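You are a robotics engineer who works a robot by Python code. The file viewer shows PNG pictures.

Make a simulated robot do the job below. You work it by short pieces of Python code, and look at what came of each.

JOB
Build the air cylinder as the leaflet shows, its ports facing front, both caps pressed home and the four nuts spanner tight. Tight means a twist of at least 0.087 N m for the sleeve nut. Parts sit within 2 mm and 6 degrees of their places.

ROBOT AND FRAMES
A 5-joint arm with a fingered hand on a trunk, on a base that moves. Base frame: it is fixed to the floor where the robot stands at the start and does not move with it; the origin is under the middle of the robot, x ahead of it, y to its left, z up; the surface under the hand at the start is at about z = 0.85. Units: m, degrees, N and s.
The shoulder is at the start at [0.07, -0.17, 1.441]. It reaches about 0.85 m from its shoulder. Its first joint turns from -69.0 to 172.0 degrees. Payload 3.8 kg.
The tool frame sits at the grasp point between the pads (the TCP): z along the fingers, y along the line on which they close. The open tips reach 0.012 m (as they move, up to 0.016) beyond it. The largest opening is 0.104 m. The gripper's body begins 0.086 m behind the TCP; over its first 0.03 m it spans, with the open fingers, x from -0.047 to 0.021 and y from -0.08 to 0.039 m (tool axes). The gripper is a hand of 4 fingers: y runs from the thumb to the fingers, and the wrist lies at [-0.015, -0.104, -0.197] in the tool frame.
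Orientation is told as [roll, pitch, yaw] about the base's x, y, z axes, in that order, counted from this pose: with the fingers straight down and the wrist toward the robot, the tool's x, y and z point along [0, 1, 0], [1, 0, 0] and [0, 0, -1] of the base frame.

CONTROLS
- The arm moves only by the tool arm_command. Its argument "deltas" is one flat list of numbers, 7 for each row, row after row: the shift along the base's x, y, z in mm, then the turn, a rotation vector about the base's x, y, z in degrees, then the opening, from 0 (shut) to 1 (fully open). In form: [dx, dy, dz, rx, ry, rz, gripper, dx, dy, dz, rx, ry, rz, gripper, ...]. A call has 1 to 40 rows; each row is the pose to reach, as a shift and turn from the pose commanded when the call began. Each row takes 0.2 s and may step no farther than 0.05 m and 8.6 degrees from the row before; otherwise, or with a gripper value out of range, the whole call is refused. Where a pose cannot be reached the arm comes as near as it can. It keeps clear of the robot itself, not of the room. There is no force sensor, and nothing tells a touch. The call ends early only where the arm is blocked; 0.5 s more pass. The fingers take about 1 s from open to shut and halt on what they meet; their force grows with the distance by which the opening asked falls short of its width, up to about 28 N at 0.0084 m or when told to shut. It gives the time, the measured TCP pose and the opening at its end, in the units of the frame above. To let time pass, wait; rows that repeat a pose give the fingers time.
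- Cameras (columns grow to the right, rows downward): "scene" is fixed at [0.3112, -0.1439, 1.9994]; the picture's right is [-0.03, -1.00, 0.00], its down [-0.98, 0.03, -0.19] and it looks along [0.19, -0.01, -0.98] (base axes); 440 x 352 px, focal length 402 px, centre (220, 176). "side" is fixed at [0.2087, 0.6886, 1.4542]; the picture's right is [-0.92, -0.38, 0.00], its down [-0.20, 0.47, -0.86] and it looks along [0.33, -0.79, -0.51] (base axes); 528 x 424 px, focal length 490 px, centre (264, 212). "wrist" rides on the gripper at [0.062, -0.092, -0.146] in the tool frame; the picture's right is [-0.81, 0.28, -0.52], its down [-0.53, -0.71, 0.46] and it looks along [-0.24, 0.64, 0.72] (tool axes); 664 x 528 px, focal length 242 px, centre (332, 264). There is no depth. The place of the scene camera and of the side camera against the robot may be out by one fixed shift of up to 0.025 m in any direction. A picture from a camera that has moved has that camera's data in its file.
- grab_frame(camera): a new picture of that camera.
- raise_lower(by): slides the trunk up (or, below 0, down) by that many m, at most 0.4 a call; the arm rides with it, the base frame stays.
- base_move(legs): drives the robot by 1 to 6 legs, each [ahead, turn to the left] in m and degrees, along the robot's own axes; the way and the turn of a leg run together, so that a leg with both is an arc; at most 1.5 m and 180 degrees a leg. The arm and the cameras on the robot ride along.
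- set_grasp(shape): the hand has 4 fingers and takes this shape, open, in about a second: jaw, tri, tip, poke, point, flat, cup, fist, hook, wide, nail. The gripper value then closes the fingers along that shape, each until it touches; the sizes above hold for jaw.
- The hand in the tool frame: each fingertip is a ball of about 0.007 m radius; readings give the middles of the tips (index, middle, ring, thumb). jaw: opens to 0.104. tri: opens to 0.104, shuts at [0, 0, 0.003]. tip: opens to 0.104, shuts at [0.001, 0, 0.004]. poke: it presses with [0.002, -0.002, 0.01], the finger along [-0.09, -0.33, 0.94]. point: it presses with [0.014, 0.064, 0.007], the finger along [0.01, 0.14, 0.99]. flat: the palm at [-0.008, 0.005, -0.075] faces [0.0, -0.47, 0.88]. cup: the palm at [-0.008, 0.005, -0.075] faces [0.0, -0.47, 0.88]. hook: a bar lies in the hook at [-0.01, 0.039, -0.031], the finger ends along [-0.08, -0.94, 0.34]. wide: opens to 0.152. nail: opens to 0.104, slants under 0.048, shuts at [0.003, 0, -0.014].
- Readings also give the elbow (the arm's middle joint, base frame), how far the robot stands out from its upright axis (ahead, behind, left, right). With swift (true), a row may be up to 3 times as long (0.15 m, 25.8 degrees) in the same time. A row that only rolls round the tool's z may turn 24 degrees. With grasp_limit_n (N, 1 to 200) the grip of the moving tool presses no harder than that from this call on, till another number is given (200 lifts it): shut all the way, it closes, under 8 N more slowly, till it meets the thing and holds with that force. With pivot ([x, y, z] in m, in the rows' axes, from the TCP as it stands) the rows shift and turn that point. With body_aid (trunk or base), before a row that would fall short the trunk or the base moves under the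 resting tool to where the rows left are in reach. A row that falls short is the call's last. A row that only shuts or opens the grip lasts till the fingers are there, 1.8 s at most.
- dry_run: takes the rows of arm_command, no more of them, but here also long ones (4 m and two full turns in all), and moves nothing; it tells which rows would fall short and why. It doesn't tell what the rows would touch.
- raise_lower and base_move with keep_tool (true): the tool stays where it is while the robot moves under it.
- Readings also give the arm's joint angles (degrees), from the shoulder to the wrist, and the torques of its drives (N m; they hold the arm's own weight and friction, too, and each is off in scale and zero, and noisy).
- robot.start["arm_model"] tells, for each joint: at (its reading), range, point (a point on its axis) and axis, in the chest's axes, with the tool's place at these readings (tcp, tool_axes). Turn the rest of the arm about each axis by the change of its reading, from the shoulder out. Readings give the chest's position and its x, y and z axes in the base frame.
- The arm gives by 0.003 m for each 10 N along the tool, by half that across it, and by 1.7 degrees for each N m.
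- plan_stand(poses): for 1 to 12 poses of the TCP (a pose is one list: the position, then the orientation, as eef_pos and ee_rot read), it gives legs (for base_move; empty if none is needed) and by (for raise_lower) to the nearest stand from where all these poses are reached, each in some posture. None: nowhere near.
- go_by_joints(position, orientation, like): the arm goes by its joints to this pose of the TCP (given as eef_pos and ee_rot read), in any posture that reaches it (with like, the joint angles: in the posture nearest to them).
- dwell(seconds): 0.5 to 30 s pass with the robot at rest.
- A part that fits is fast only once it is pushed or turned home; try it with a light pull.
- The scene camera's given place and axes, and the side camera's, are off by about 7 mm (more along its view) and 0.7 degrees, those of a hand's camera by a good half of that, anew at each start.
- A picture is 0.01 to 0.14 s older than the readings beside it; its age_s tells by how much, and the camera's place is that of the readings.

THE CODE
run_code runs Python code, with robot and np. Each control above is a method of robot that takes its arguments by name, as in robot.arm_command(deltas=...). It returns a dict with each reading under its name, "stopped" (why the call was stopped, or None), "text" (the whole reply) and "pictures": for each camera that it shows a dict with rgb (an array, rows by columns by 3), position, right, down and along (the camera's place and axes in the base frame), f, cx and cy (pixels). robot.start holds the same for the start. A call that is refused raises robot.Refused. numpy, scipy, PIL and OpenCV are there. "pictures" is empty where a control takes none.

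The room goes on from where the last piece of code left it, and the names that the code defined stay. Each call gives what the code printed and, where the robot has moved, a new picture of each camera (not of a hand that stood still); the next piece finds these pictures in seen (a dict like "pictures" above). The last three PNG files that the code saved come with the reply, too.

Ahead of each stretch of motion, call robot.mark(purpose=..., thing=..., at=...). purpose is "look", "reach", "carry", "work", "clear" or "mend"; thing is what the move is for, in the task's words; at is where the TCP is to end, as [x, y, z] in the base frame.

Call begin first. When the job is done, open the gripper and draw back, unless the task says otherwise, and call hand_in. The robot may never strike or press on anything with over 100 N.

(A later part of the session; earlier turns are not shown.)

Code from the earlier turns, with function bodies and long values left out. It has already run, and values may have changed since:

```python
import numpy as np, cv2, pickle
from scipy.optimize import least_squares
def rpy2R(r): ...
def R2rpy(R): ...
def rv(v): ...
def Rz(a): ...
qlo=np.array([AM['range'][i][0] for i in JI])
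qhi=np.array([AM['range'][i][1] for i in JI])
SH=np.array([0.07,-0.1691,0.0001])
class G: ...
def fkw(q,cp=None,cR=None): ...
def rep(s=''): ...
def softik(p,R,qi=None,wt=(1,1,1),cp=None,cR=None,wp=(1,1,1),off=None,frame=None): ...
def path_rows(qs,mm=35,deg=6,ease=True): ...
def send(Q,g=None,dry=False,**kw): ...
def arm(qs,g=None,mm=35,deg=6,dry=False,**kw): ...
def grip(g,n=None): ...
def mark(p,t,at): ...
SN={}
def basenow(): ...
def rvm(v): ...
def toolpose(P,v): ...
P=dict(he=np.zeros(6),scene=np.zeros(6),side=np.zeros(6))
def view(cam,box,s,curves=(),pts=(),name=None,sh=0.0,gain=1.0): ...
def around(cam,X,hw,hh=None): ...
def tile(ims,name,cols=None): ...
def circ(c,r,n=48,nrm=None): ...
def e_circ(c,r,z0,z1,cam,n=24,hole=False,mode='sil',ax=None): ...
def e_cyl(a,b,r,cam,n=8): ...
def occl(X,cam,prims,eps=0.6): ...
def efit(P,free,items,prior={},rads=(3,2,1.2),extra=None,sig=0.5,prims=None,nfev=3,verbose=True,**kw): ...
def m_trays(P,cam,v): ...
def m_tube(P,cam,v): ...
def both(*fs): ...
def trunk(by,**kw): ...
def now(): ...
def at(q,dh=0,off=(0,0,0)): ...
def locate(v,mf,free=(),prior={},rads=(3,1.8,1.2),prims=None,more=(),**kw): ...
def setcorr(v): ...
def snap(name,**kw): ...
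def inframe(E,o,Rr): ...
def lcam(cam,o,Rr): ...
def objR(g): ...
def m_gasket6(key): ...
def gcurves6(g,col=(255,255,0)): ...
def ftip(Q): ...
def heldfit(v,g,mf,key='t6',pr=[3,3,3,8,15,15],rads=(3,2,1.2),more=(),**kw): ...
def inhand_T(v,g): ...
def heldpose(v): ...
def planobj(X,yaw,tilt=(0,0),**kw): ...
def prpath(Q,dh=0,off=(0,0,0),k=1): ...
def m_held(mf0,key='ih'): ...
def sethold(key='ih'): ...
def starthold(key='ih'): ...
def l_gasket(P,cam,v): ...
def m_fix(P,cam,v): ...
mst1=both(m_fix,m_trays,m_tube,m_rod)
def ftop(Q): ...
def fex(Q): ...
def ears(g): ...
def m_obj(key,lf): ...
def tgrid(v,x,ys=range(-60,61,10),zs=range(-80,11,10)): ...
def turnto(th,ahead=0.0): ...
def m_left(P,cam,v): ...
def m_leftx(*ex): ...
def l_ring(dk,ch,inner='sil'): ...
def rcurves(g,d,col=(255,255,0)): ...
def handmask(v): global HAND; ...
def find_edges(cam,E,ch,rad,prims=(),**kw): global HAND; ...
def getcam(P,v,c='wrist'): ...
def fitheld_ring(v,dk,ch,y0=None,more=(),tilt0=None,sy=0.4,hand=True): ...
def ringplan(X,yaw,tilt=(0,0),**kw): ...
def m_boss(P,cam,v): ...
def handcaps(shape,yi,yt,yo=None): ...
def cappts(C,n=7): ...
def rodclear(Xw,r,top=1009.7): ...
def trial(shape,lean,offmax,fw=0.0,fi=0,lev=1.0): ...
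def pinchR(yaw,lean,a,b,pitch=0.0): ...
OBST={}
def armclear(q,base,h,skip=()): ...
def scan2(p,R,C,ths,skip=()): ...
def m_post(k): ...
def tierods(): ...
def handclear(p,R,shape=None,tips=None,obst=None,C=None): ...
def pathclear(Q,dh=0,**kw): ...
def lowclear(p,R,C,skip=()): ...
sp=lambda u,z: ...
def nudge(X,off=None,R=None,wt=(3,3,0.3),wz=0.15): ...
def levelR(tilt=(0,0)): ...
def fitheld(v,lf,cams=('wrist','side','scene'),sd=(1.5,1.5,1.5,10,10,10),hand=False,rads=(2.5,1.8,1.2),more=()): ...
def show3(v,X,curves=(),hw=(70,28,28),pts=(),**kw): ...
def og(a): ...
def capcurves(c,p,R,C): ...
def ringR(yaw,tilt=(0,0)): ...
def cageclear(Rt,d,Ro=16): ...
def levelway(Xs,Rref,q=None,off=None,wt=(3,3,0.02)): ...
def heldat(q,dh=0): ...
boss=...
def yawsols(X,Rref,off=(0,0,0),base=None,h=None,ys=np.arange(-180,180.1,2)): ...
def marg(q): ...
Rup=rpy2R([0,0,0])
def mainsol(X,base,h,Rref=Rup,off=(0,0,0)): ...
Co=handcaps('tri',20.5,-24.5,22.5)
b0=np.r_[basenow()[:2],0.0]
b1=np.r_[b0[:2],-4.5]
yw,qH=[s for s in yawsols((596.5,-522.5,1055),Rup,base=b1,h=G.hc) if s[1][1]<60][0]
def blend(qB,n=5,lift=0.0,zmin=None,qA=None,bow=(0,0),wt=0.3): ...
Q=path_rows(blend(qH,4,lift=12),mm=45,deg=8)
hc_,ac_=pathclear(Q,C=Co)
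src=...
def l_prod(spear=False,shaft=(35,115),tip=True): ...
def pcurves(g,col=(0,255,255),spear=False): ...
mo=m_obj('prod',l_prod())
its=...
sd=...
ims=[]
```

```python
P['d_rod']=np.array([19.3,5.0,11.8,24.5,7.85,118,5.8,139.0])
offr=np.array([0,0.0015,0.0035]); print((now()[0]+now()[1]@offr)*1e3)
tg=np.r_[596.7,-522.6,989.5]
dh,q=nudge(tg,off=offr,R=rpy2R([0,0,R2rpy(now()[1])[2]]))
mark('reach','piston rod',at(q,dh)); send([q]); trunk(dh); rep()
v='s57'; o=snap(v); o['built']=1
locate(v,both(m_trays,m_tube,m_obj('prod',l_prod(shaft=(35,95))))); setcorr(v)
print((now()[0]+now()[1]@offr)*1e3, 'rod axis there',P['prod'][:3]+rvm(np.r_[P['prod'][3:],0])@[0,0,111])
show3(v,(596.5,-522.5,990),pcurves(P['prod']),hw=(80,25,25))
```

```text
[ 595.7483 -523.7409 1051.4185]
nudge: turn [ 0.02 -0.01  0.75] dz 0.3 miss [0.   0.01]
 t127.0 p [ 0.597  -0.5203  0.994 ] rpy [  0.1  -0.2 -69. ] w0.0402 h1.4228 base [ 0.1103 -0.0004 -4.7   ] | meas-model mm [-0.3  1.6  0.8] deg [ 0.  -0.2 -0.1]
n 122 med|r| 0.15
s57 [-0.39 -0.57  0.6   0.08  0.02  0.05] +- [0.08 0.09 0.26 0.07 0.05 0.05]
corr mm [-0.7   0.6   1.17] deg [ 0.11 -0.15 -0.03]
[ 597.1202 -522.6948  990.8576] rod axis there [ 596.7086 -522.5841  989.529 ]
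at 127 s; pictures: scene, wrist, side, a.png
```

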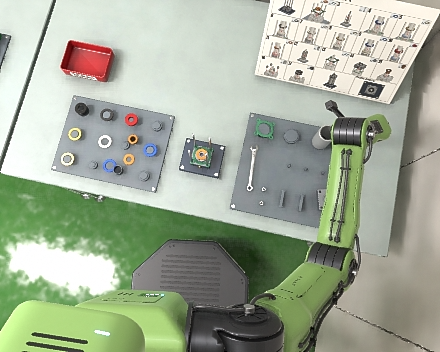

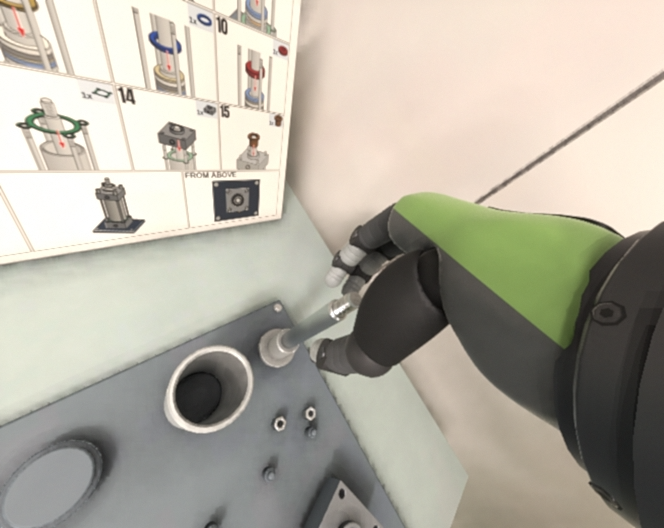

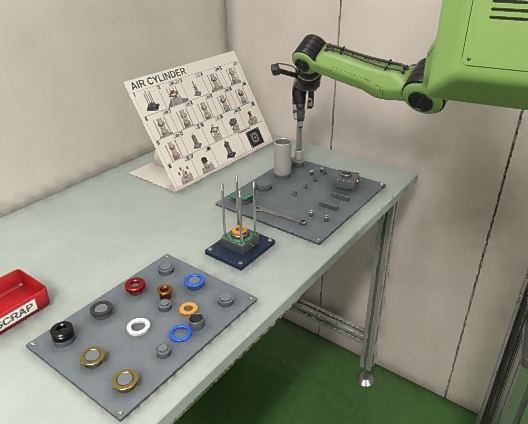

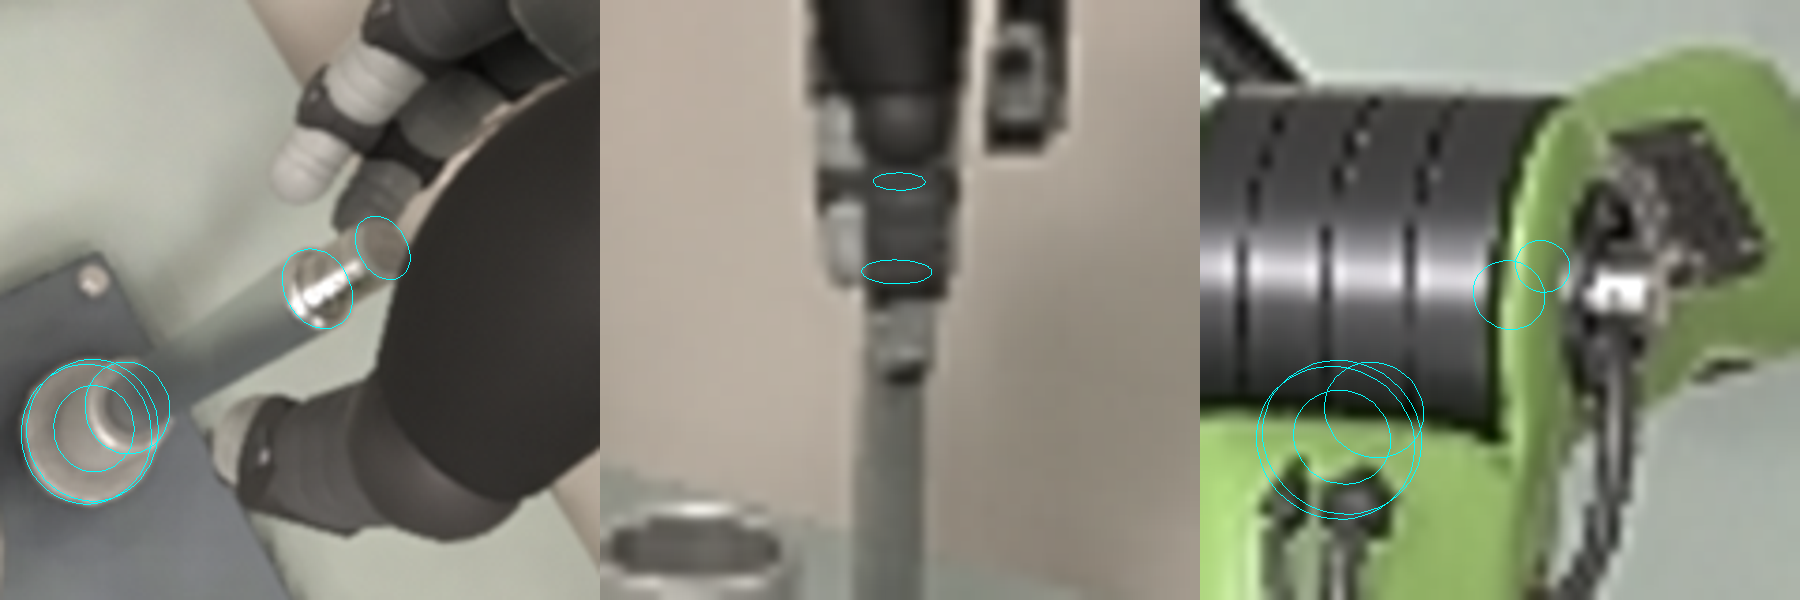

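```python
mark('reach','piston rod',now()[0]); grip(0.0,10); print(G.tips*1e3,G.w)
v='s58'; o=snap(v); o['built']=1; P['v_'+v]=P['v_s57'].copy()
locate(v,both(m_trays,m_tube))
P['t5']=P['prod'].copy(); mo=m_obj('t5',l_prod(shaft=(35,95)))
efit(P,['t5'],[(v,'wrist',mo),(v,'side',mo)],prior=dict(t5=(P['t5'].copy(),[1,1,.5,2,2]))); print(P['t5'])
show3(v,(596.5,-522.5,990),pcurves(P['t5']),hw=(80,25,25))
if 0.006<G.w<0.02 and np.abs(P['t5'][3:]).max()<1.5:
    G.ho,G.hR=inhand_T(v,np.r_[P['t5'][:3],0,P['t5'][3:]]); starthold()
    mark('carry','piston rod',now()[0]+[0,0,1.485-G.hc]); trunk(1.485-G.hc); rep(); print(G.tips*1e3,G.w)
    v='s59'; o=snap(v); o['built']=1
    locate(v,both(m_trays,m_tube)); setcorr(v)
    fitheld(v,l_prod(shaft=(35,95)),cams=('wrist','side'),sd=(3,3,2,3,3,3),hand=True)
    hp=heldpose(v); c=getcam(P,v,'side'); 
    tile([view(c,around(c,hp[:3]*1e-3+[0,0,0.03],25,45),10,sh=0.8),view(c,around(c,hp[:3]*1e-3+[0,0,0.03],25,45),10,curves=pcurves(hp)),view(getcam(P,v),around(getcam(P,v),hp[:3]*1e-3+[0,0,0.05],70),6.4,curves=pcurves(hp))],'b.png')
```

```text
[[  8.5  10.8   4. ]
 [ -9.3   9.6   3.6]
 [-25.2  -7.1 -56.9]
 [  0.4 -13.6   3.2]] 0.0094
n 73 med|r| 0.14
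s58 [-0.82 -0.45  1.05  0.   -0.03 -0.01] +- [0.12 0.09 0.27 0.07 0.06 0.07]
n 118 med|r| 0.20
[ 596.2216 -522.5311  879.4398   -0.7515    0.166 ]
 t130.1 p [ 0.5965 -0.5207  1.0549] rpy [  0.   0. -69.] w0.0082 h1.4850 base [ 0.1103 -0.0004 -4.7   ] | meas-model mm [-1.   1.2 -0.5] deg [ 0.2 -0.1 -0.1]
[[  8.5  10.8   4. ]
 [ -9.3   9.6   3.6]
 [-25.5  -5.1 -66.2]
 [ -0.4 -12.1   2.8]] 0.0082
n 70 med|r| 0.12
s59 [-0.96 -1.01 -0.46  0.04  0.02 -0.05] +- [0.19 0.18 0.38 0.08 0.07 0.07]
corr mm [-2.64 -0.02 -1.3 ] deg [ 0.15 -0.07 -0.18]
n 122 med|r| 0.16
ih [  2.31  -1.11 115.22   1.86   1.28   0.02] +- [0.15 0.2  0.41 0.2  0.16 3.  ] pose [ 596.7 -520.1  938.9   -0.1    1.5   -0.3]
at 130 s; pictures: scene, wrist, side, a.png
```

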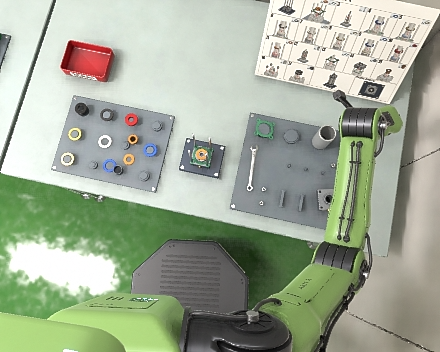

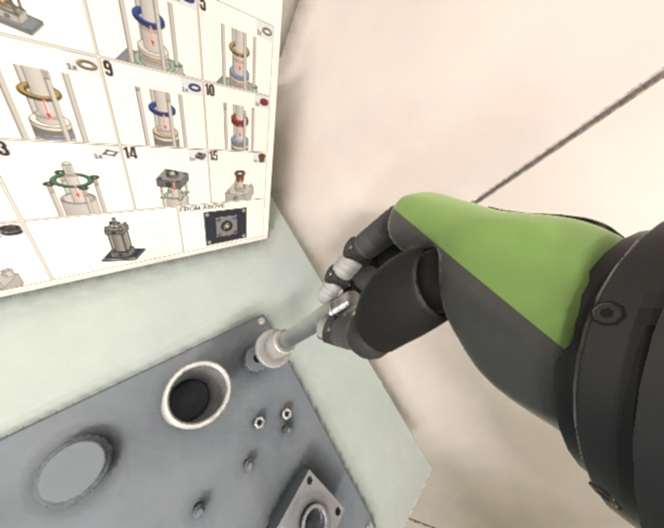

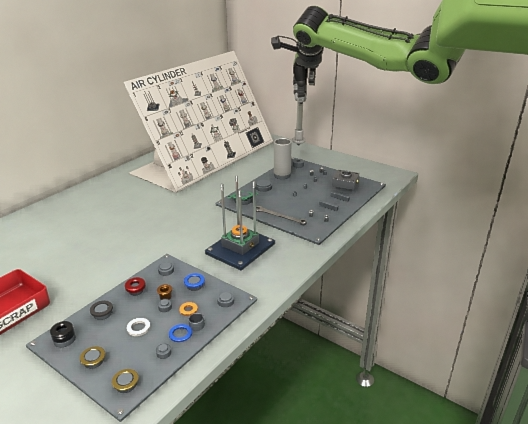

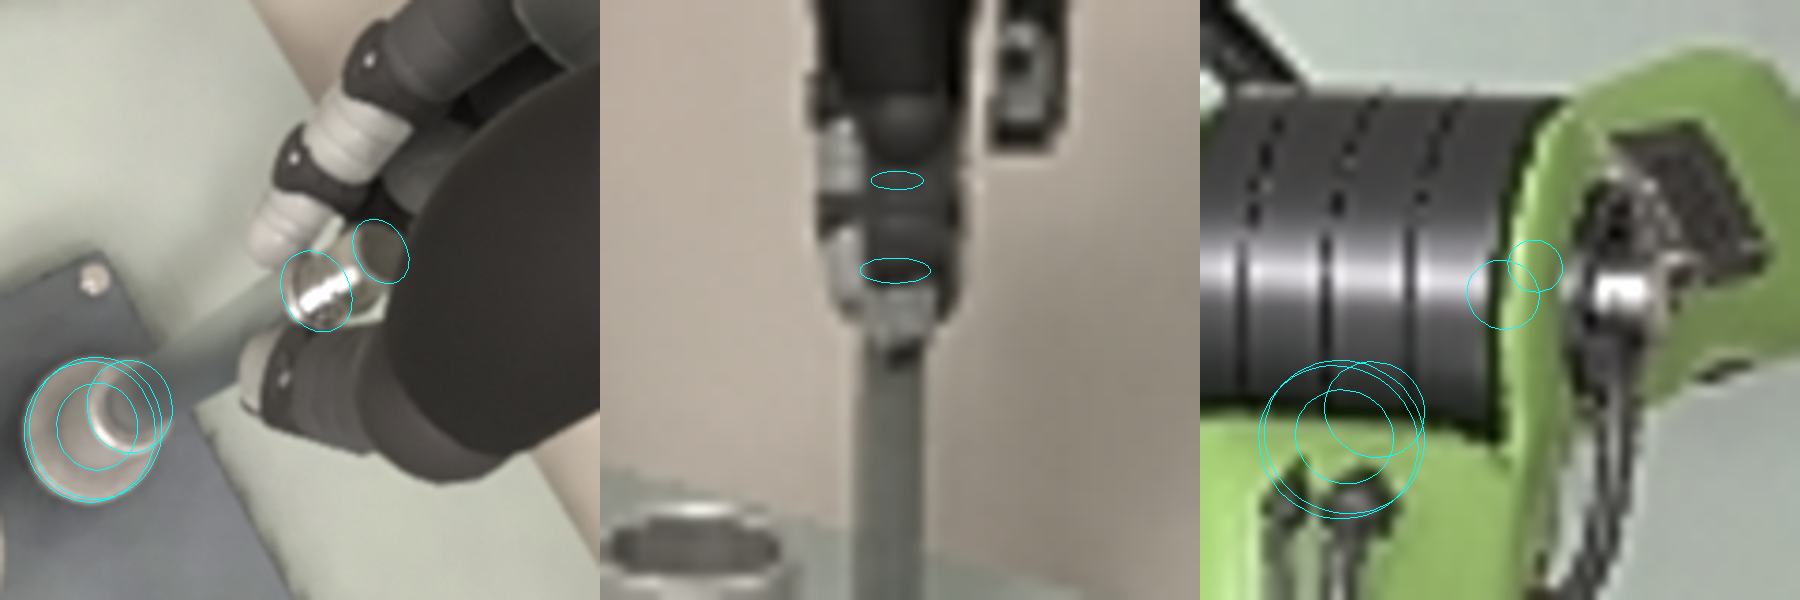

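```python
c=getcam(P,v,'side'); cw=getcam(P,v)
tile([view(c,around(c,hp[:3]*1e-3+[0,0,0.0],20,30),14,sh=0.8),view(c,around(c,hp[:3]*1e-3+[0,0,0.0],20,30),14,curves=pcurves(hp)),view(cw,around(cw,hp[:3]*1e-3+[0,0,0.03],45,66),6.3,curves=pcurves(hp))],'a.png')
```

```text
at 130 s; pictures: a.png
```

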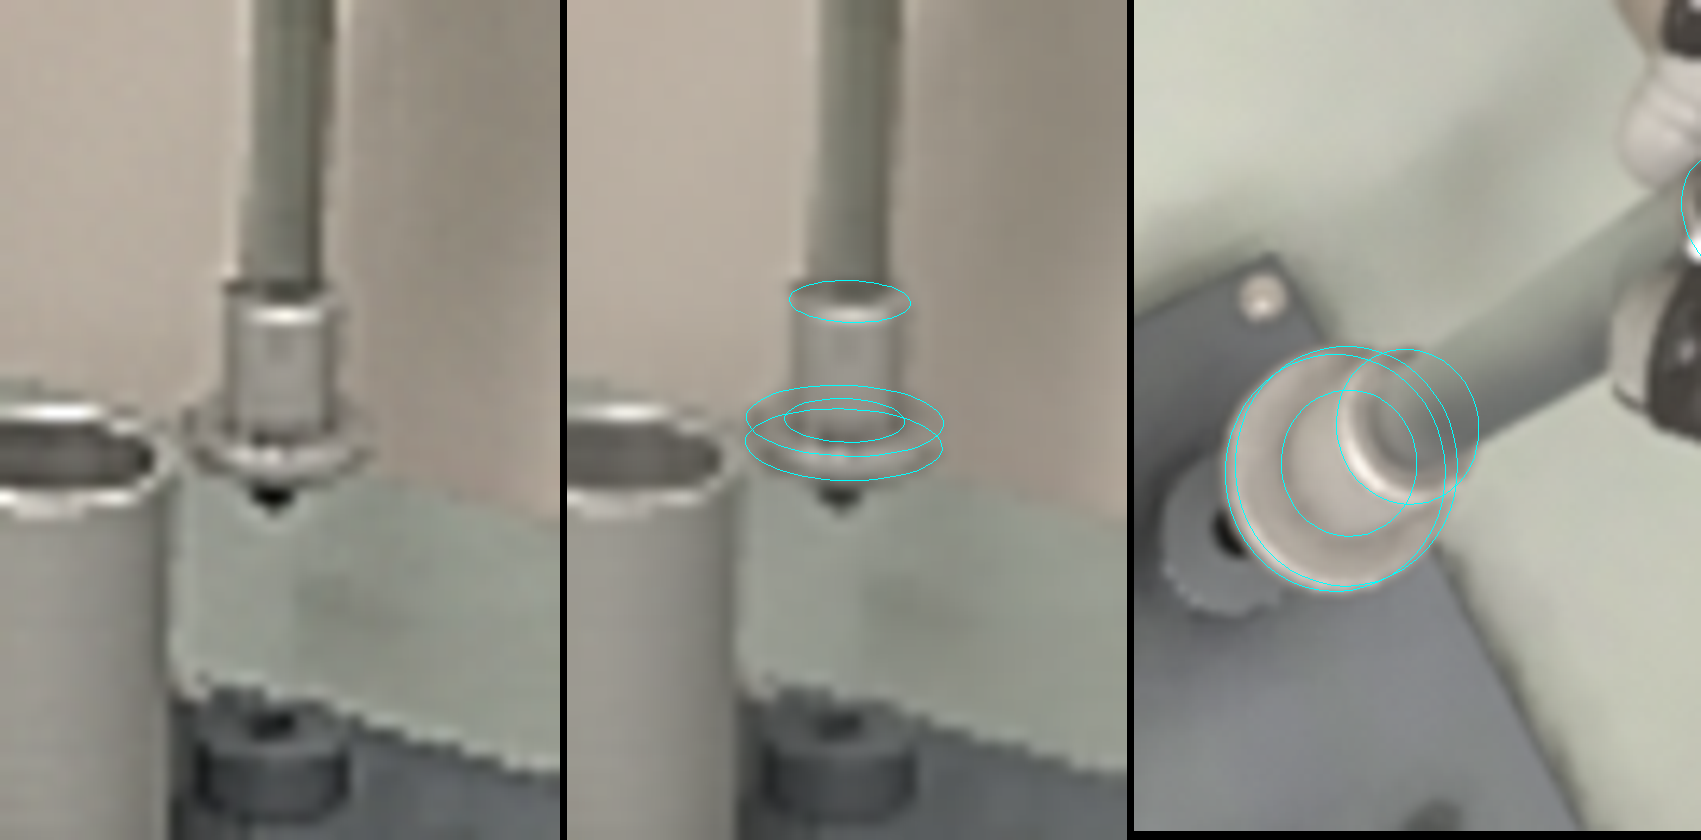

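```python
P['d_spear']=np.array([4.8,9.0])
Rl=levelR()
W=levelway([(595,-515,975),(590,-480,1008),(586,-400,1028),(584,-300,1037),(582,-200,1038),(580.2,-95.9,1033)],Rl)
Q=path_rows(W,mm=32,deg=6)
for q in Q: print(heldat(q).round(1),round(marg(q)),armclear(q,basenow(),G.hc))
ok=max(heldat(q)[3] for q in Q[2:])<2.5 and np.abs(heldat(Q[-1])[:3]-[580.2,-95.9,1033]).max()<0.5 and heldat(Q[-1])[3]<0.1
print(ok)
if ok:
    mark('carry','piston rod',at(Q[-1])); send(Q); rep()
    v='s60'; o=snap(v); o['built']=1
    OBST.pop('rod',None)
    locate(v,both(m_trays,m_fix,m_leftx())); setcorr(v)
    fitheld(v,l_prod(shaft=(35,95)),cams=('wrist','side'),sd=(3,3,2,3,3,3),hand=True)
    hp=heldpose(v); show3(v,hp,pcurves(hp)+boss,hw=(90,60,40))
```

```text
[ 596.3 -520.7  951.4    0.9  -68.8] 31 (156, 'wrist', 'rod')
[ 595.1 -513.9  976.2    0.   -67.8] 27 (182, 'wrist', 'rod')
[ 590.2 -492.   998.     0.3  -66.6] 21 (209, 'wrist', 'rod')
[ 591.1 -466.6 1015.5    0.4  -63.2] 18 (221, 'upper', 'wall')
[ 588.7 -436.2 1022.9    0.2  -57.7] 16 (230, 'upper', 'wall')
[ 586.1 -407.1 1026.9    0.   -51.9] 15 (242, 'upper', 'wall')
[ 586.7 -380.2 1031.     0.2  -46. ] 15 (256, 'upper', 'wall')
[ 586.7 -353.6 1034.2    0.3  -40.2] 15 (271, 'upper', 'wall')
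[ 585.8 -327.5 1036.4    0.3  -34.3] 15 (270, 'upper', 'table')
[ 584.3 -302.  1037.1    0.   -28.4] 15 (265, 'upper', 'table')
[ 583.  -276.5 1036.9    0.2  -22.6] 15 (260, 'upper', 'table')
[ 582.7 -250.8 1037.7    0.1  -16.7] 15 (257, 'upper', 'table')
[ 582.7 -225.2 1038.5    0.   -10.9] 15 (256, 'upper', 'table')
[ 582.2 -200.2 1038.     0.    -5. ] 15 (256, 'upper', 'table')
[ 581.3 -175.7 1036.6    0.2    0.9] 15 (252, 'wrist', 'cage')
[ 580.8 -151.3 1035.6    0.2    6.7] 15 (247, 'wrist', 'cage')
[ 580.6 -126.7 1034.6    0.1   12.6] 12 (243, 'wrist', 'cage')
[ 580.4 -105.6 1033.6    0.    17.6] 9 (240, 'wrist', 'cage')
[ 580.3  -95.6 1033.     0.    19.9] 7 (239, 'wrist', 'cage')
True
 t133.9 p [ 0.5821 -0.1326  1.1519] rpy [-1.2 -1.2 11.3] w0.0081 h1.4850 base [ 0.1103 -0.0004 -4.7   ] | meas-model mm [  0.3 -36.2   2.4] deg [-0.2 -0.1 -8.8]
n 607 med|r| 0.16
s60 [ 0.21 -0.06 -0.39 -0.01 -0.06 -0.08] +- [0.29 0.14 0.16 0.02 0.05 0.02]
Traceback (most recent call last):
  File "code111", line 12, in <module>
    locate(v,both(m_trays,m_fix,m_leftx())); setcorr(v)
                                             ~~~~~~~^^^
AssertionError: ('bad corr', array([-0.0004, -0.0367,  0.0019]))
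at 134 s; pictures: scene, wrist, side
```

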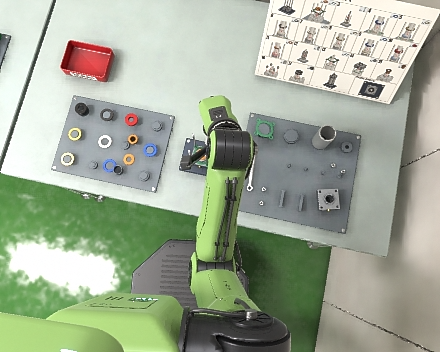

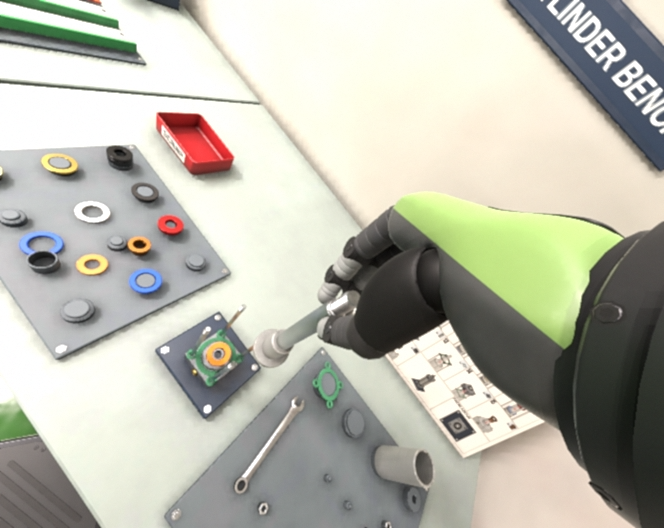

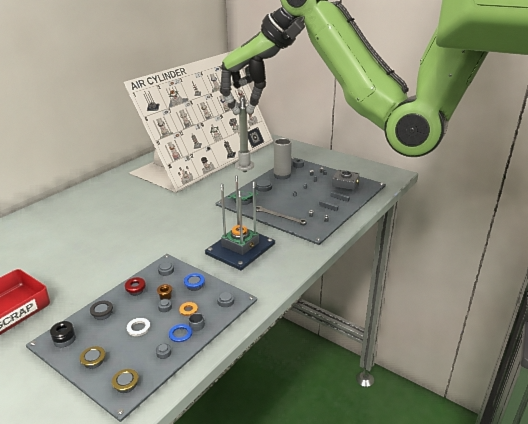

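```python
print(G.r['text']); print(G.qr,G.q); print(np.array(Q[-5:]).round(1))
```

```text
time: 133.9
eef_pos: [0.5821, -0.1326, 1.1519]
ee_rot: [-1.2, -1.2, 11.3]
width: 0.0081
shape: tri
fingertips: [[0.0085, 0.0108, 0.004], [-0.0075, 0.0087, 0.0037], [-0.0255, -0.0051, -0.0662], [-0.0004, -0.0121, 0.0028]]
joint angles: [10.6, -9.8, 0.0, 125.9, 0.0, -99.4, -17.5]
joint torques: [14.63, -2.69, 1.21, 7.25, 0.05, 0.83, 0.04]
elbow: [0.2626, -0.1222, 1.165]
out of reach, approached as far as the arm can: row 17 (row 17: the arm would meet the robot's body; short by 0.006 m and 2.0 degrees)
joints allow a turn about the tool's z of: [0.0, 0.0]
trunk travel left (down, up): [-0.939, 0.001]
robot x, y, heading: [0.1103, -0.0004, -4.7]
stands out: [0.531, 0.272, 0.309, 0.309]
chest position: [0.1116, 0.0005, 1.4881]
chest axes: [[0.997, -0.0779, -0.0002], [0.0779, 0.997, -0.0001], [0.0002, 0.0001, 1.0]]
[ 10.6  -9.8 125.9 -99.4 -17.5] [  10.8896  -15.5885  124.2729 -100.1028  -26.7759]
[[  11.2   -2.9  126.7  -99.9   -6.3]
 [  11.1   -6.9  126.3  -99.9  -12.7]
 [  11.   -10.8  125.7 -100.   -19. ]
 [  10.9  -14.1  124.8 -100.1  -24.3]
 [  10.9  -15.6  124.3 -100.1  -26.8]]
at 134 s; pictures: none, as the robot has not moved
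```

```python
pt_,Rt_=toolpose(P,'s60')
G.q=G.qr.copy(); q=softik(pt_-np.array([-0.0006,0,-0.0008]),Rt_,wt=(3,3,3)); print(q,G.qr); G.q=0.5*(q+G.qr); SN['s60']['q']=G.q.copy(); setcorr('s60')
import re
def drytxt(Qs):
    try: return send(np.array(Qs),dry=True)
    except robot.Refused as e: return 'REFUSED '+str(e)
for q1,q4,q6 in ((0,110,-80),(11,126,-100),(20,100,-80),(30,80,-70),(40,60,-65),(50,40,-60)):
    out=[]
    for q2 in (-5,-8,-11,-14,-17,-20):
        t=drytxt([(q1,0,q4,q6,0),(q1,q2,q4,q6,q2*1.3)]); out.append(int('short' not in t and 'body' not in t))
    print(q1,q4,out)
print(t)
```

```text
[ 10.9862  -9.8528 126.0298 -99.9884 -17.488 ] [ 10.6  -9.8 125.9 -99.4 -17.5]
corr mm [-0.48  0.32  0.46] deg [-0.08  0.04 -0.03]
0 110 [1, 1, 0, 0, 0, 0]
11 126 [1, 1, 0, 0, 0, 0]
20 100 [1, 1, 0, 0, 0, 0]
30 80 [1, 1, 1, 0, 0, 0]
40 60 [1, 1, 1, 1, 0, 0]
50 40 [1, 1, 1, 1, 1, 0]
would fall short: row 2 (row 2: the arm would meet the robot's body; short by 0.02 m and 3.0 degrees; no clear posture reaches the last pose from here; with body_aid the robot looks for a place from which the rows are in reach)
fingertips at the last pose, as now bent (base frame): [[0.795, 0.053, 1.075], [0.802, 0.037, 1.075], [0.802, 0.019, 1.147], [0.78, 0.033, 1.077]]
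at 134 s; pictures: scene, wrist, side
```

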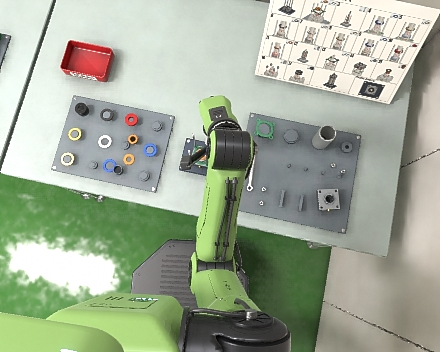

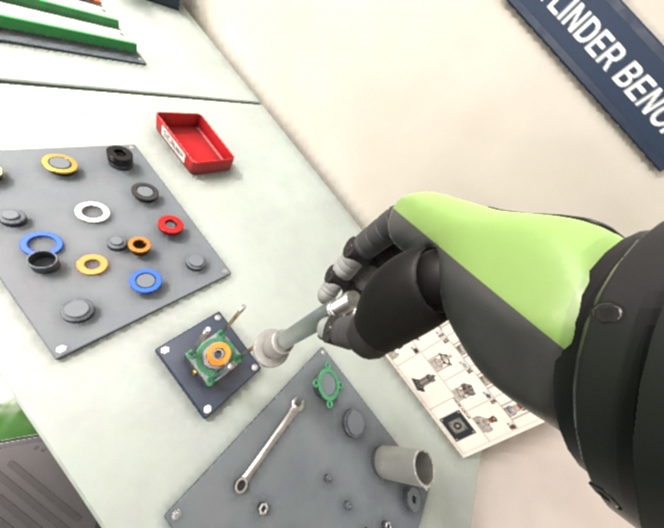

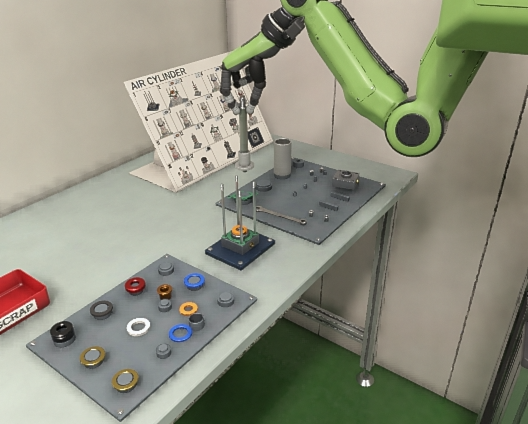

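```python
src='''
def marg(q): return min((q-qlo).min(),(qhi-q).min(),q[1]+9.5+max(0,q[0]-22)*0.28)
def mainsol(X,base,h,Rref=None,off=(0,0,0)):
    Rref=Rup if Rref is None else Rref
    sh=np.array(base[:2])+(Rz(base[2])@SH)[:2]; az=np.degrees(np.arctan2(X[1]*1e-3-sh[1],X[0]*1e-3-sh[0]))
    s=yawsols(X,Rref,off,base,h,ys=np.arange(az-60,az+40,2)); s=[x for x in s if x[1][1]<65]
    return min(s,key=lambda x:abs(x[0]-az)) if s else None
'''
exec(src,globals()); open('lib25.py','w').write(src)
TG=dict(fxhi=(580,-96,1150),fxr=(580,-96,1065),blueP=(606,56,875),brassA=(662,280,873),brassB=(587,299,873),dark=(719,186,873),red=(700,112,878),white=(639,192,850),blueT=(565,177,850),orgT=(582,120,850),black=(736,259,885))
res=[]
for x in (0.0,0.03,0.06,0.09,0.11):
  for y in (-0.03,0,0.04,0.08):
    for th in (20,24,28,32,36,40):
        b=(x,y,th); o={}
        for k,X in TG.items():
            best=-99
            for h in ((1.485,) if k[:2]=='fx' else (1.2,1.25,1.3,1.36)):
                s=mainsol(X,b,h)
                if s and marg(s[1])>best: best=marg(s[1]); yw=s[0]
            o[k]=(best,yw if best>-99 else 0)
        res.append((b,o))
res.sort(key=lambda r:-min(v[0] for k,v in r[1].items() if k!='fxhi'))
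for b,o in res[:24]: print(b,'fxyaw %d'%o['fxr'][1],{k:round(v[0]) for k,v in o.items() if v[0]<12})
```

```text
(0.0, -0.03, 40) fxyaw -37 {'fxhi': -99, 'brassB': 11}
(0.0, 0, 36) fxyaw -36 {'fxhi': -99, 'brassB': 8}
(0.03, -0.03, 40) fxyaw -33 {'fxhi': -99, 'brassB': 8}
(0.0, -0.03, 36) fxyaw -24 {'fxhi': -99, 'brassB': 7, 'blueT': 11}
(0.0, 0.04, 32) fxyaw -40 {'fxhi': -99, 'brassB': 6}
(0.03, 0, 36) fxyaw -34 {'fxhi': -99, 'brassB': 5, 'blueT': 12}
(0.0, 0.08, 32) fxyaw -64 {'fxhi': -99, 'fxr': 5, 'brassB': 9}
(0.06, -0.03, 40) fxyaw -28 {'fxhi': -99, 'brassB': 5, 'blueT': 11}
(0.0, 0.08, 28) fxyaw -44 {'fxhi': -99, 'brassB': 4}
(0.0, 0, 32) fxyaw -25 {'fxhi': 1, 'brassB': 4, 'blueT': 9}
(0.0, -0.03, 32) fxyaw -16 {'fxhi': 5, 'brassA': 12, 'brassB': 4, 'blueT': 7}
(0.03, -0.03, 36) fxyaw -21 {'fxhi': -99, 'brassB': 4, 'blueT': 9}
(0.03, 0.04, 32) fxyaw -39 {'fxhi': -99, 'brassA': 12, 'brassB': 3, 'blueT': 11}
(0.0, 0.04, 36) fxyaw -62 {'fxhi': -99, 'fxr': 3, 'brassB': 10}
(0.09, 0, 40) fxyaw -40 {'fxhi': -99, 'fxr': 7, 'brassA': 12, 'brassB': 3}
(0.0, 0.04, 28) fxyaw -29 {'fxhi': 2, 'brassA': 11, 'brassB': 2, 'blueT': 8}
(0.06, 0, 36) fxyaw -30 {'fxhi': -99, 'brassA': 11, 'brassB': 2, 'blueT': 9}
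(0.0, 0, 40) fxyaw -59 {'fxhi': -99, 'fxr': 2}
(0.06, 0, 40) fxyaw -51 {'fxhi': -99, 'fxr': 2, 'brassB': 6}
(0.0, 0, 28) fxyaw -17 {'fxhi': 7, 'brassA': 11, 'brassB': 1, 'white': 11, 'blueT': 5, 'orgT': 11}
(0.03, 0.08, 28) fxyaw -44 {'fxhi': -99, 'brassA': 10, 'brassB': 1, 'blueT': 11}
(0.11, 0, 40) fxyaw -31 {'fxhi': -99, 'fxr': 11, 'brassA': 10, 'brassB': 1, 'blueT': 10}
(0.03, 0, 32) fxyaw -23 {'fxhi': -99, 'brassA': 10, 'brassB': 1, 'blueT': 7}
(0.09, -0.03, 40) fxyaw -20 {'fxhi': -99, 'brassA': 10, 'brassB': 1, 'blueT': 9}
at 134 s; pictures: none, as the robot has not moved
```

```python
mark('carry','piston rod',[0.58,-0.096,1.15]); turnto(basenow()[2]+5.6); rep()
v='s61'; o=snap(v); o['built']=1
locate(v,both(m_trays,m_fix,m_leftx())); setcorr(v)
fitheld(v,l_prod(shaft=(35,95)),cams=('wrist','side'),sd=(3,3,2,3,3,3),hand=True)
hp=heldpose(v); show3(v,hp,pcurves(hp)+boss,hw=(90,60,40)); print(G.tips*1e3)
```

```text
t135.2 p [ 0.593  -0.0869  1.1509] rpy [-1.  -1.2 16.9] w0.0078 h1.4850 base [ 0.1086 -0.0038  1.2   ] | meas-model mm [-0.4 -2.  -0.1] deg [0.1 0.1 0. ]
n 656 med|r| 0.20
s61 [ 0.31 -0.25  0.16 -0.04 -0.07 -0.06] +- [0.27 0.17 0.16 0.03 0.05 0.02]
corr mm [-0.64 -1.69  0.3 ] deg [-0.01  0.06 -0.12]
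n 127 med|r| 0.20
ih [  4.68  -1.56 113.87   1.29   1.82   0.09] +- [0.18 0.18 0.33 0.15 0.15 3.  ] pose [ 592.8  -84.  1037.3   85.7    0.4   -0.3]
[[  8.2  11.1   3. ]
 [ -7.5   8.7   3.7]
 [-25.5  -5.1 -66.2]
 [ -0.4 -12.1   2.8]]
at 135 s; pictures: scene, wrist, side, a.png
```

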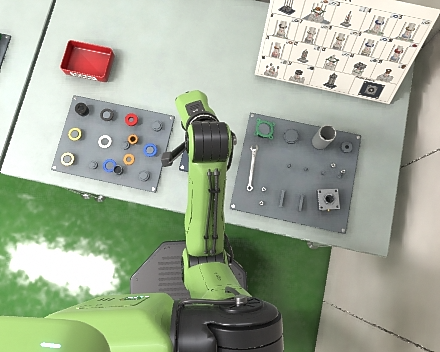

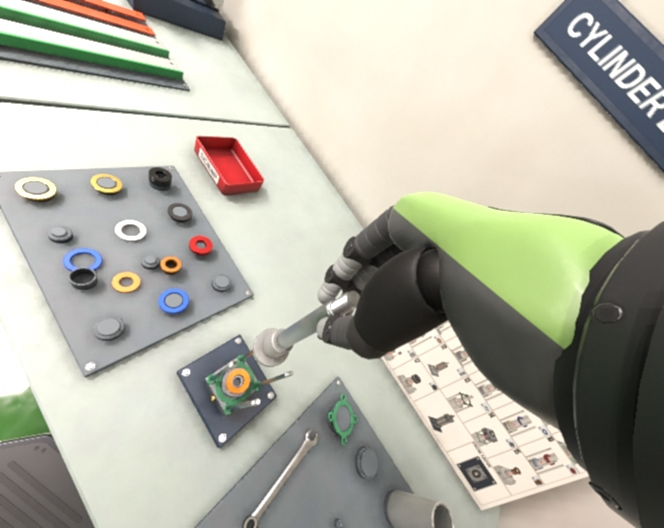

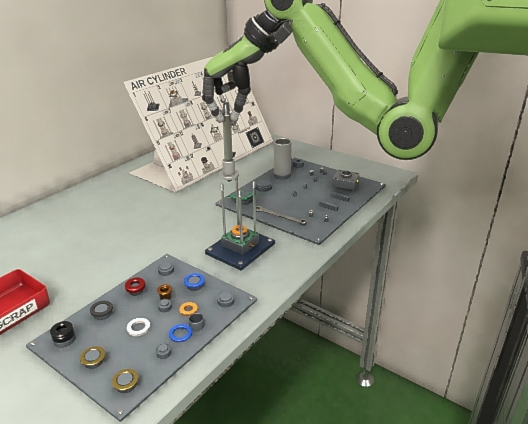

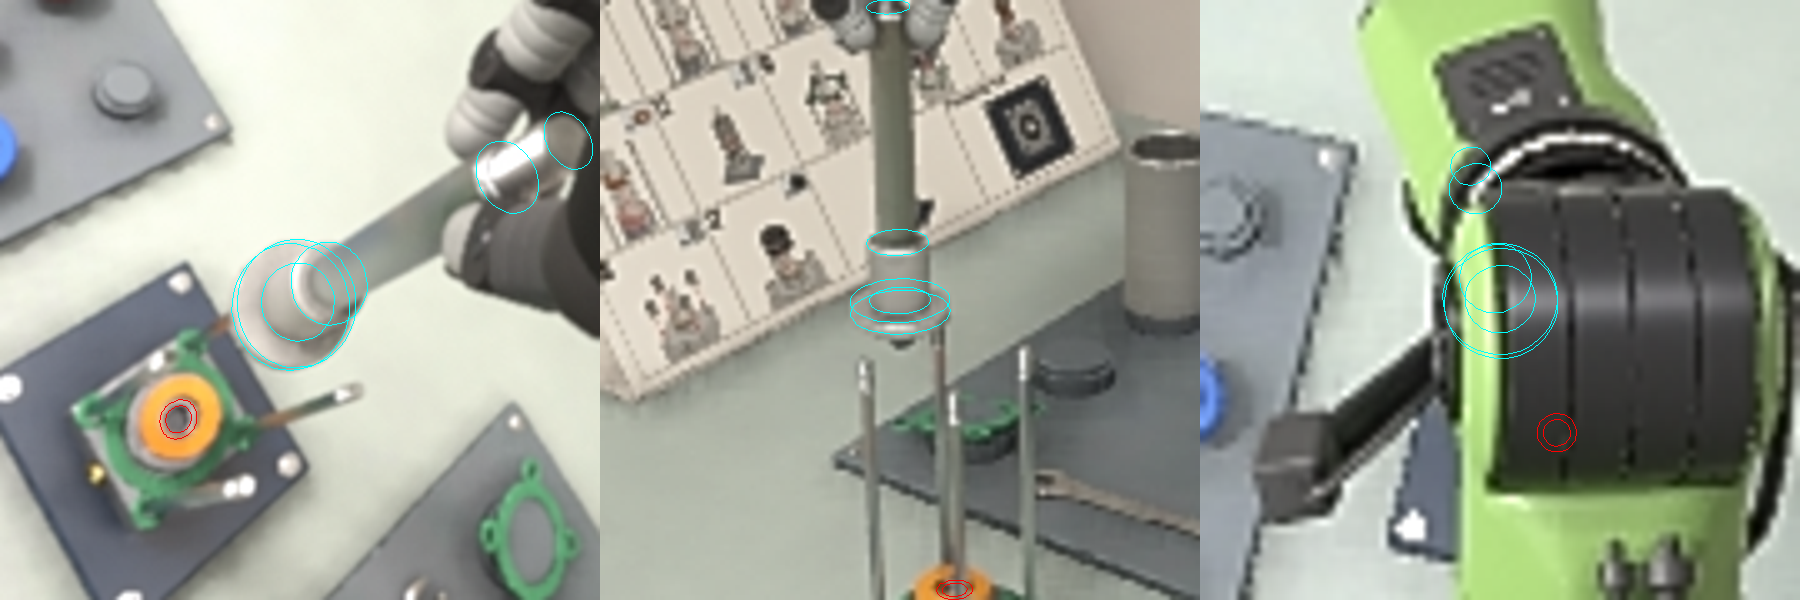

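```python
dh,q=nudge([580.2,-95.9,925],R=levelR()); print(q,marg(q),heldat(q,dh))
mark('carry','piston rod',at(q,dh)); arm(q,mm=15); trunk(dh); rep()
v='s62'; o=snap(v); o['built']=1
locate(v,both(m_trays,m_fix,m_leftx())); setcorr(v)
fitheld(v,l_prod(shaft=(35,95)),cams=('wrist','side'),sd=(3,3,2,3,3,3),hand=True)
hp=heldpose(v); tipw=hp[:3]+objR(hp)@[0,0,-18]; print('spear tip',tipw)
show3(v,hp,pcurves(hp)+boss,hw=(50,25,40))
```

```text
nudge: turn [-0.04 -0.   -1.72] dz 0.2 miss [-0.11 -0.03]
[   9.2802   -8.4113  128.6187 -100.9493  -15.9053] 1.088706266522859 [580.09   -95.9282 925.       0.0192  15.0276]
 t138.8 p [ 0.5796 -0.0973  1.0407] rpy [-1.3 -0.8 15.1] w0.0068 h1.3725 base [ 0.1086 -0.0038  1.2   ] | meas-model mm [-1.1 -0.7  2. ] deg [ 0.1  0.  -0.1]
n 600 med|r| 0.17
s62 [ 0.77 -0.4  -0.09 -0.04 -0.04 -0.03] +- [0.17 0.09 0.11 0.02 0.04 0.02]
corr mm [-0.01 -1.27  1.35] deg [ 0.07  0.04 -0.1 ]
n 120 med|r| 0.22
ih [  5.     0.07 115.18   0.86   2.01   0.09] +- [0.17 0.18 0.33 0.16 0.16 3.  ] pose [581.8 -95.2 924.8  84.    0.3  -0.4]
spear tip [581.8774 -95.093  906.7579]
at 139 s; pictures: scene, wrist, side, a.png
```

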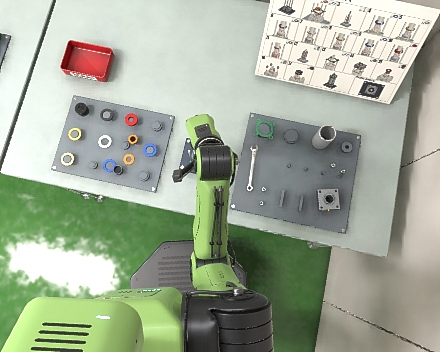

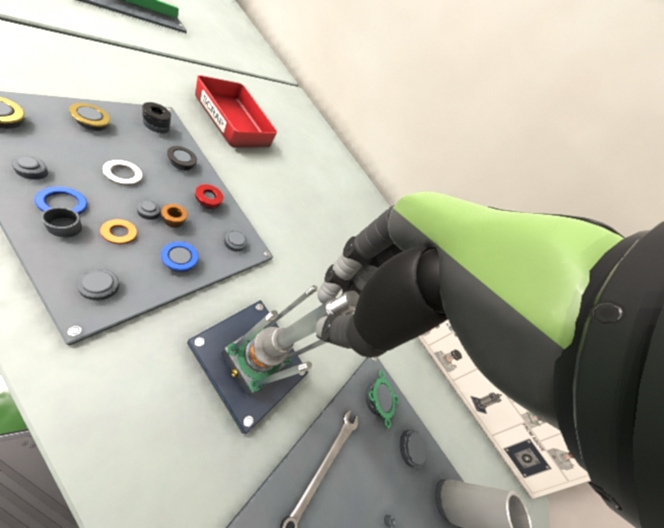

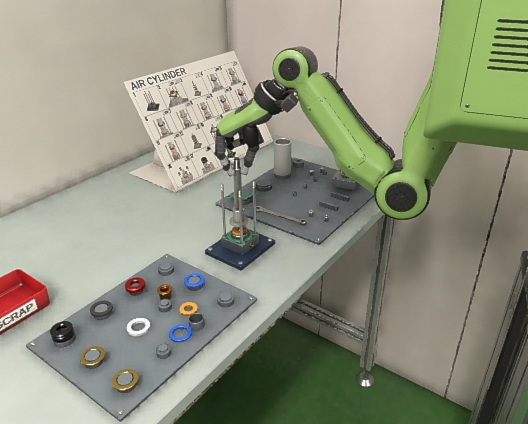

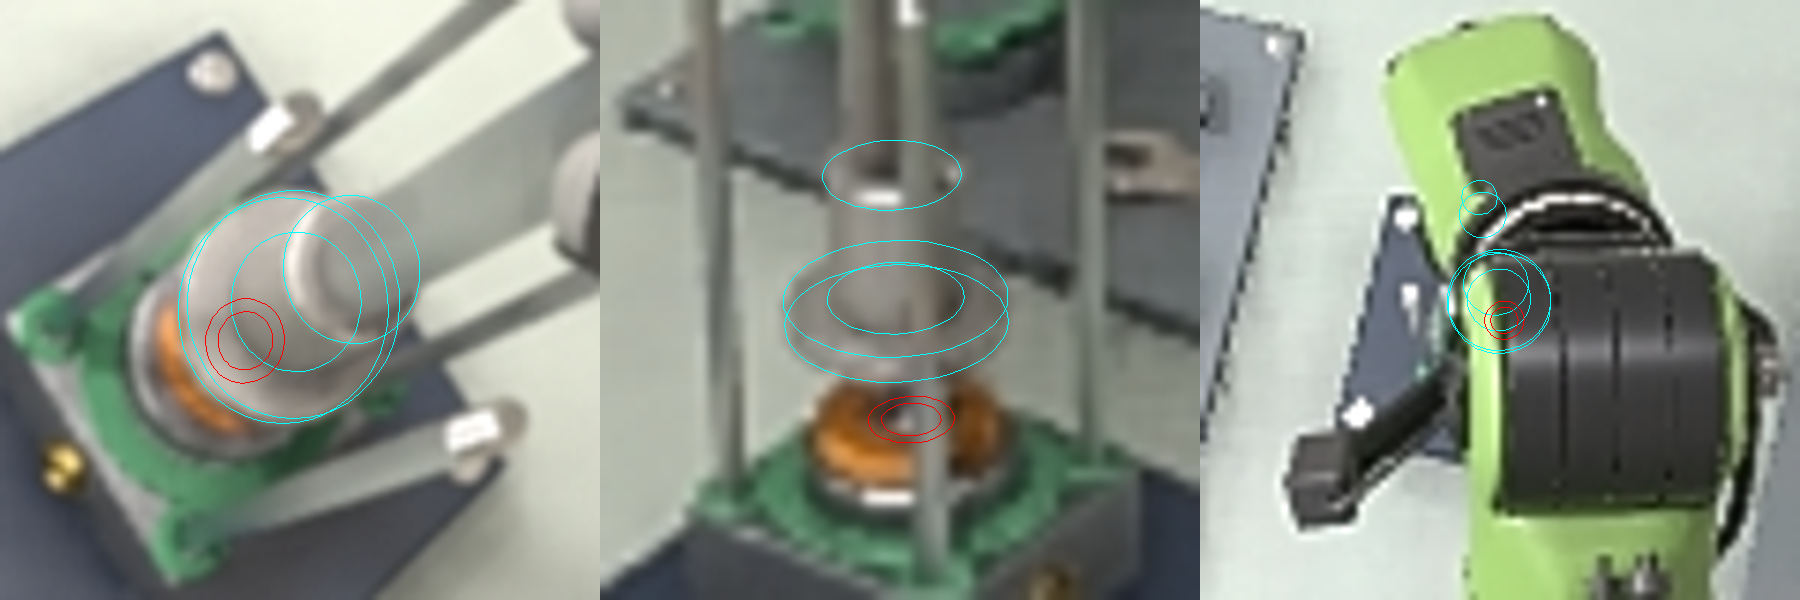

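```python
dh,q=nudge([580.15,-95.9,905.5],R=levelR()); print(marg(q),heldat(q,dh))
mark('carry','piston rod',at(q,dh)); send([q]); trunk(dh); rep(); print(G.tq,G.tips*1e3)
v='s63'; o=snap(v); o['built']=1
locate(v,both(m_trays,m_fix,m_leftx())); setcorr(v)
fitheld(v,l_prod(shaft=(35,95)),cams=('wrist','side'),sd=(3,3,2,3,3,3),hand=True)
hp=heldpose(v)
show3(v,hp,pcurves(hp),hw=(50,25,40)); c=getcam(P,v,'side'); view(c,around(c,hp[:3]*1e-3,25),16,name='b.png',sh=.8)
```

```text
nudge: turn [ 0.01 -0.    0.59] dz -0.1 miss [-0.07  0.14]
1.0383841110291971 [580.0787 -95.7586 905.5      0.      15.6411]
 t140.1 p [ 0.5795 -0.0974  1.0232] rpy [-1.7 -0.6 15.7] w0.0075 h1.3533 base [ 0.1086 -0.0038  1.2   ] | meas-model mm [-0.3 -0.9  3.8] deg [ 0.  -0.2 -0. ]
[10.86 -1.38  4.75  0.3   0.06] [[  9.3  11.4   2.5]
 [ -7.5   8.7   3.7]
 [-25.5  -5.1 -66.2]
 [  0.6 -11.6   2.9]]
n 598 med|r| 0.17
s63 [ 0.25  0.06 -0.48  0.08  0.02 -0.02] +- [0.15 0.08 0.1  0.02 0.04 0.02]
corr mm [-0.01 -0.67  3.08] deg [ 0.12 -0.23 -0.11]
n 121 med|r| 0.22
ih [  3.89  -0.12 114.39   0.87   1.43   0.03] +- [0.17 0.17 0.36 0.16 0.15 3.  ] pose [580.6 -96.2 908.1  84.6  -0.5  -0.4]
at 140 s; pictures: scene, wrist, side, a.png, b.png
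```

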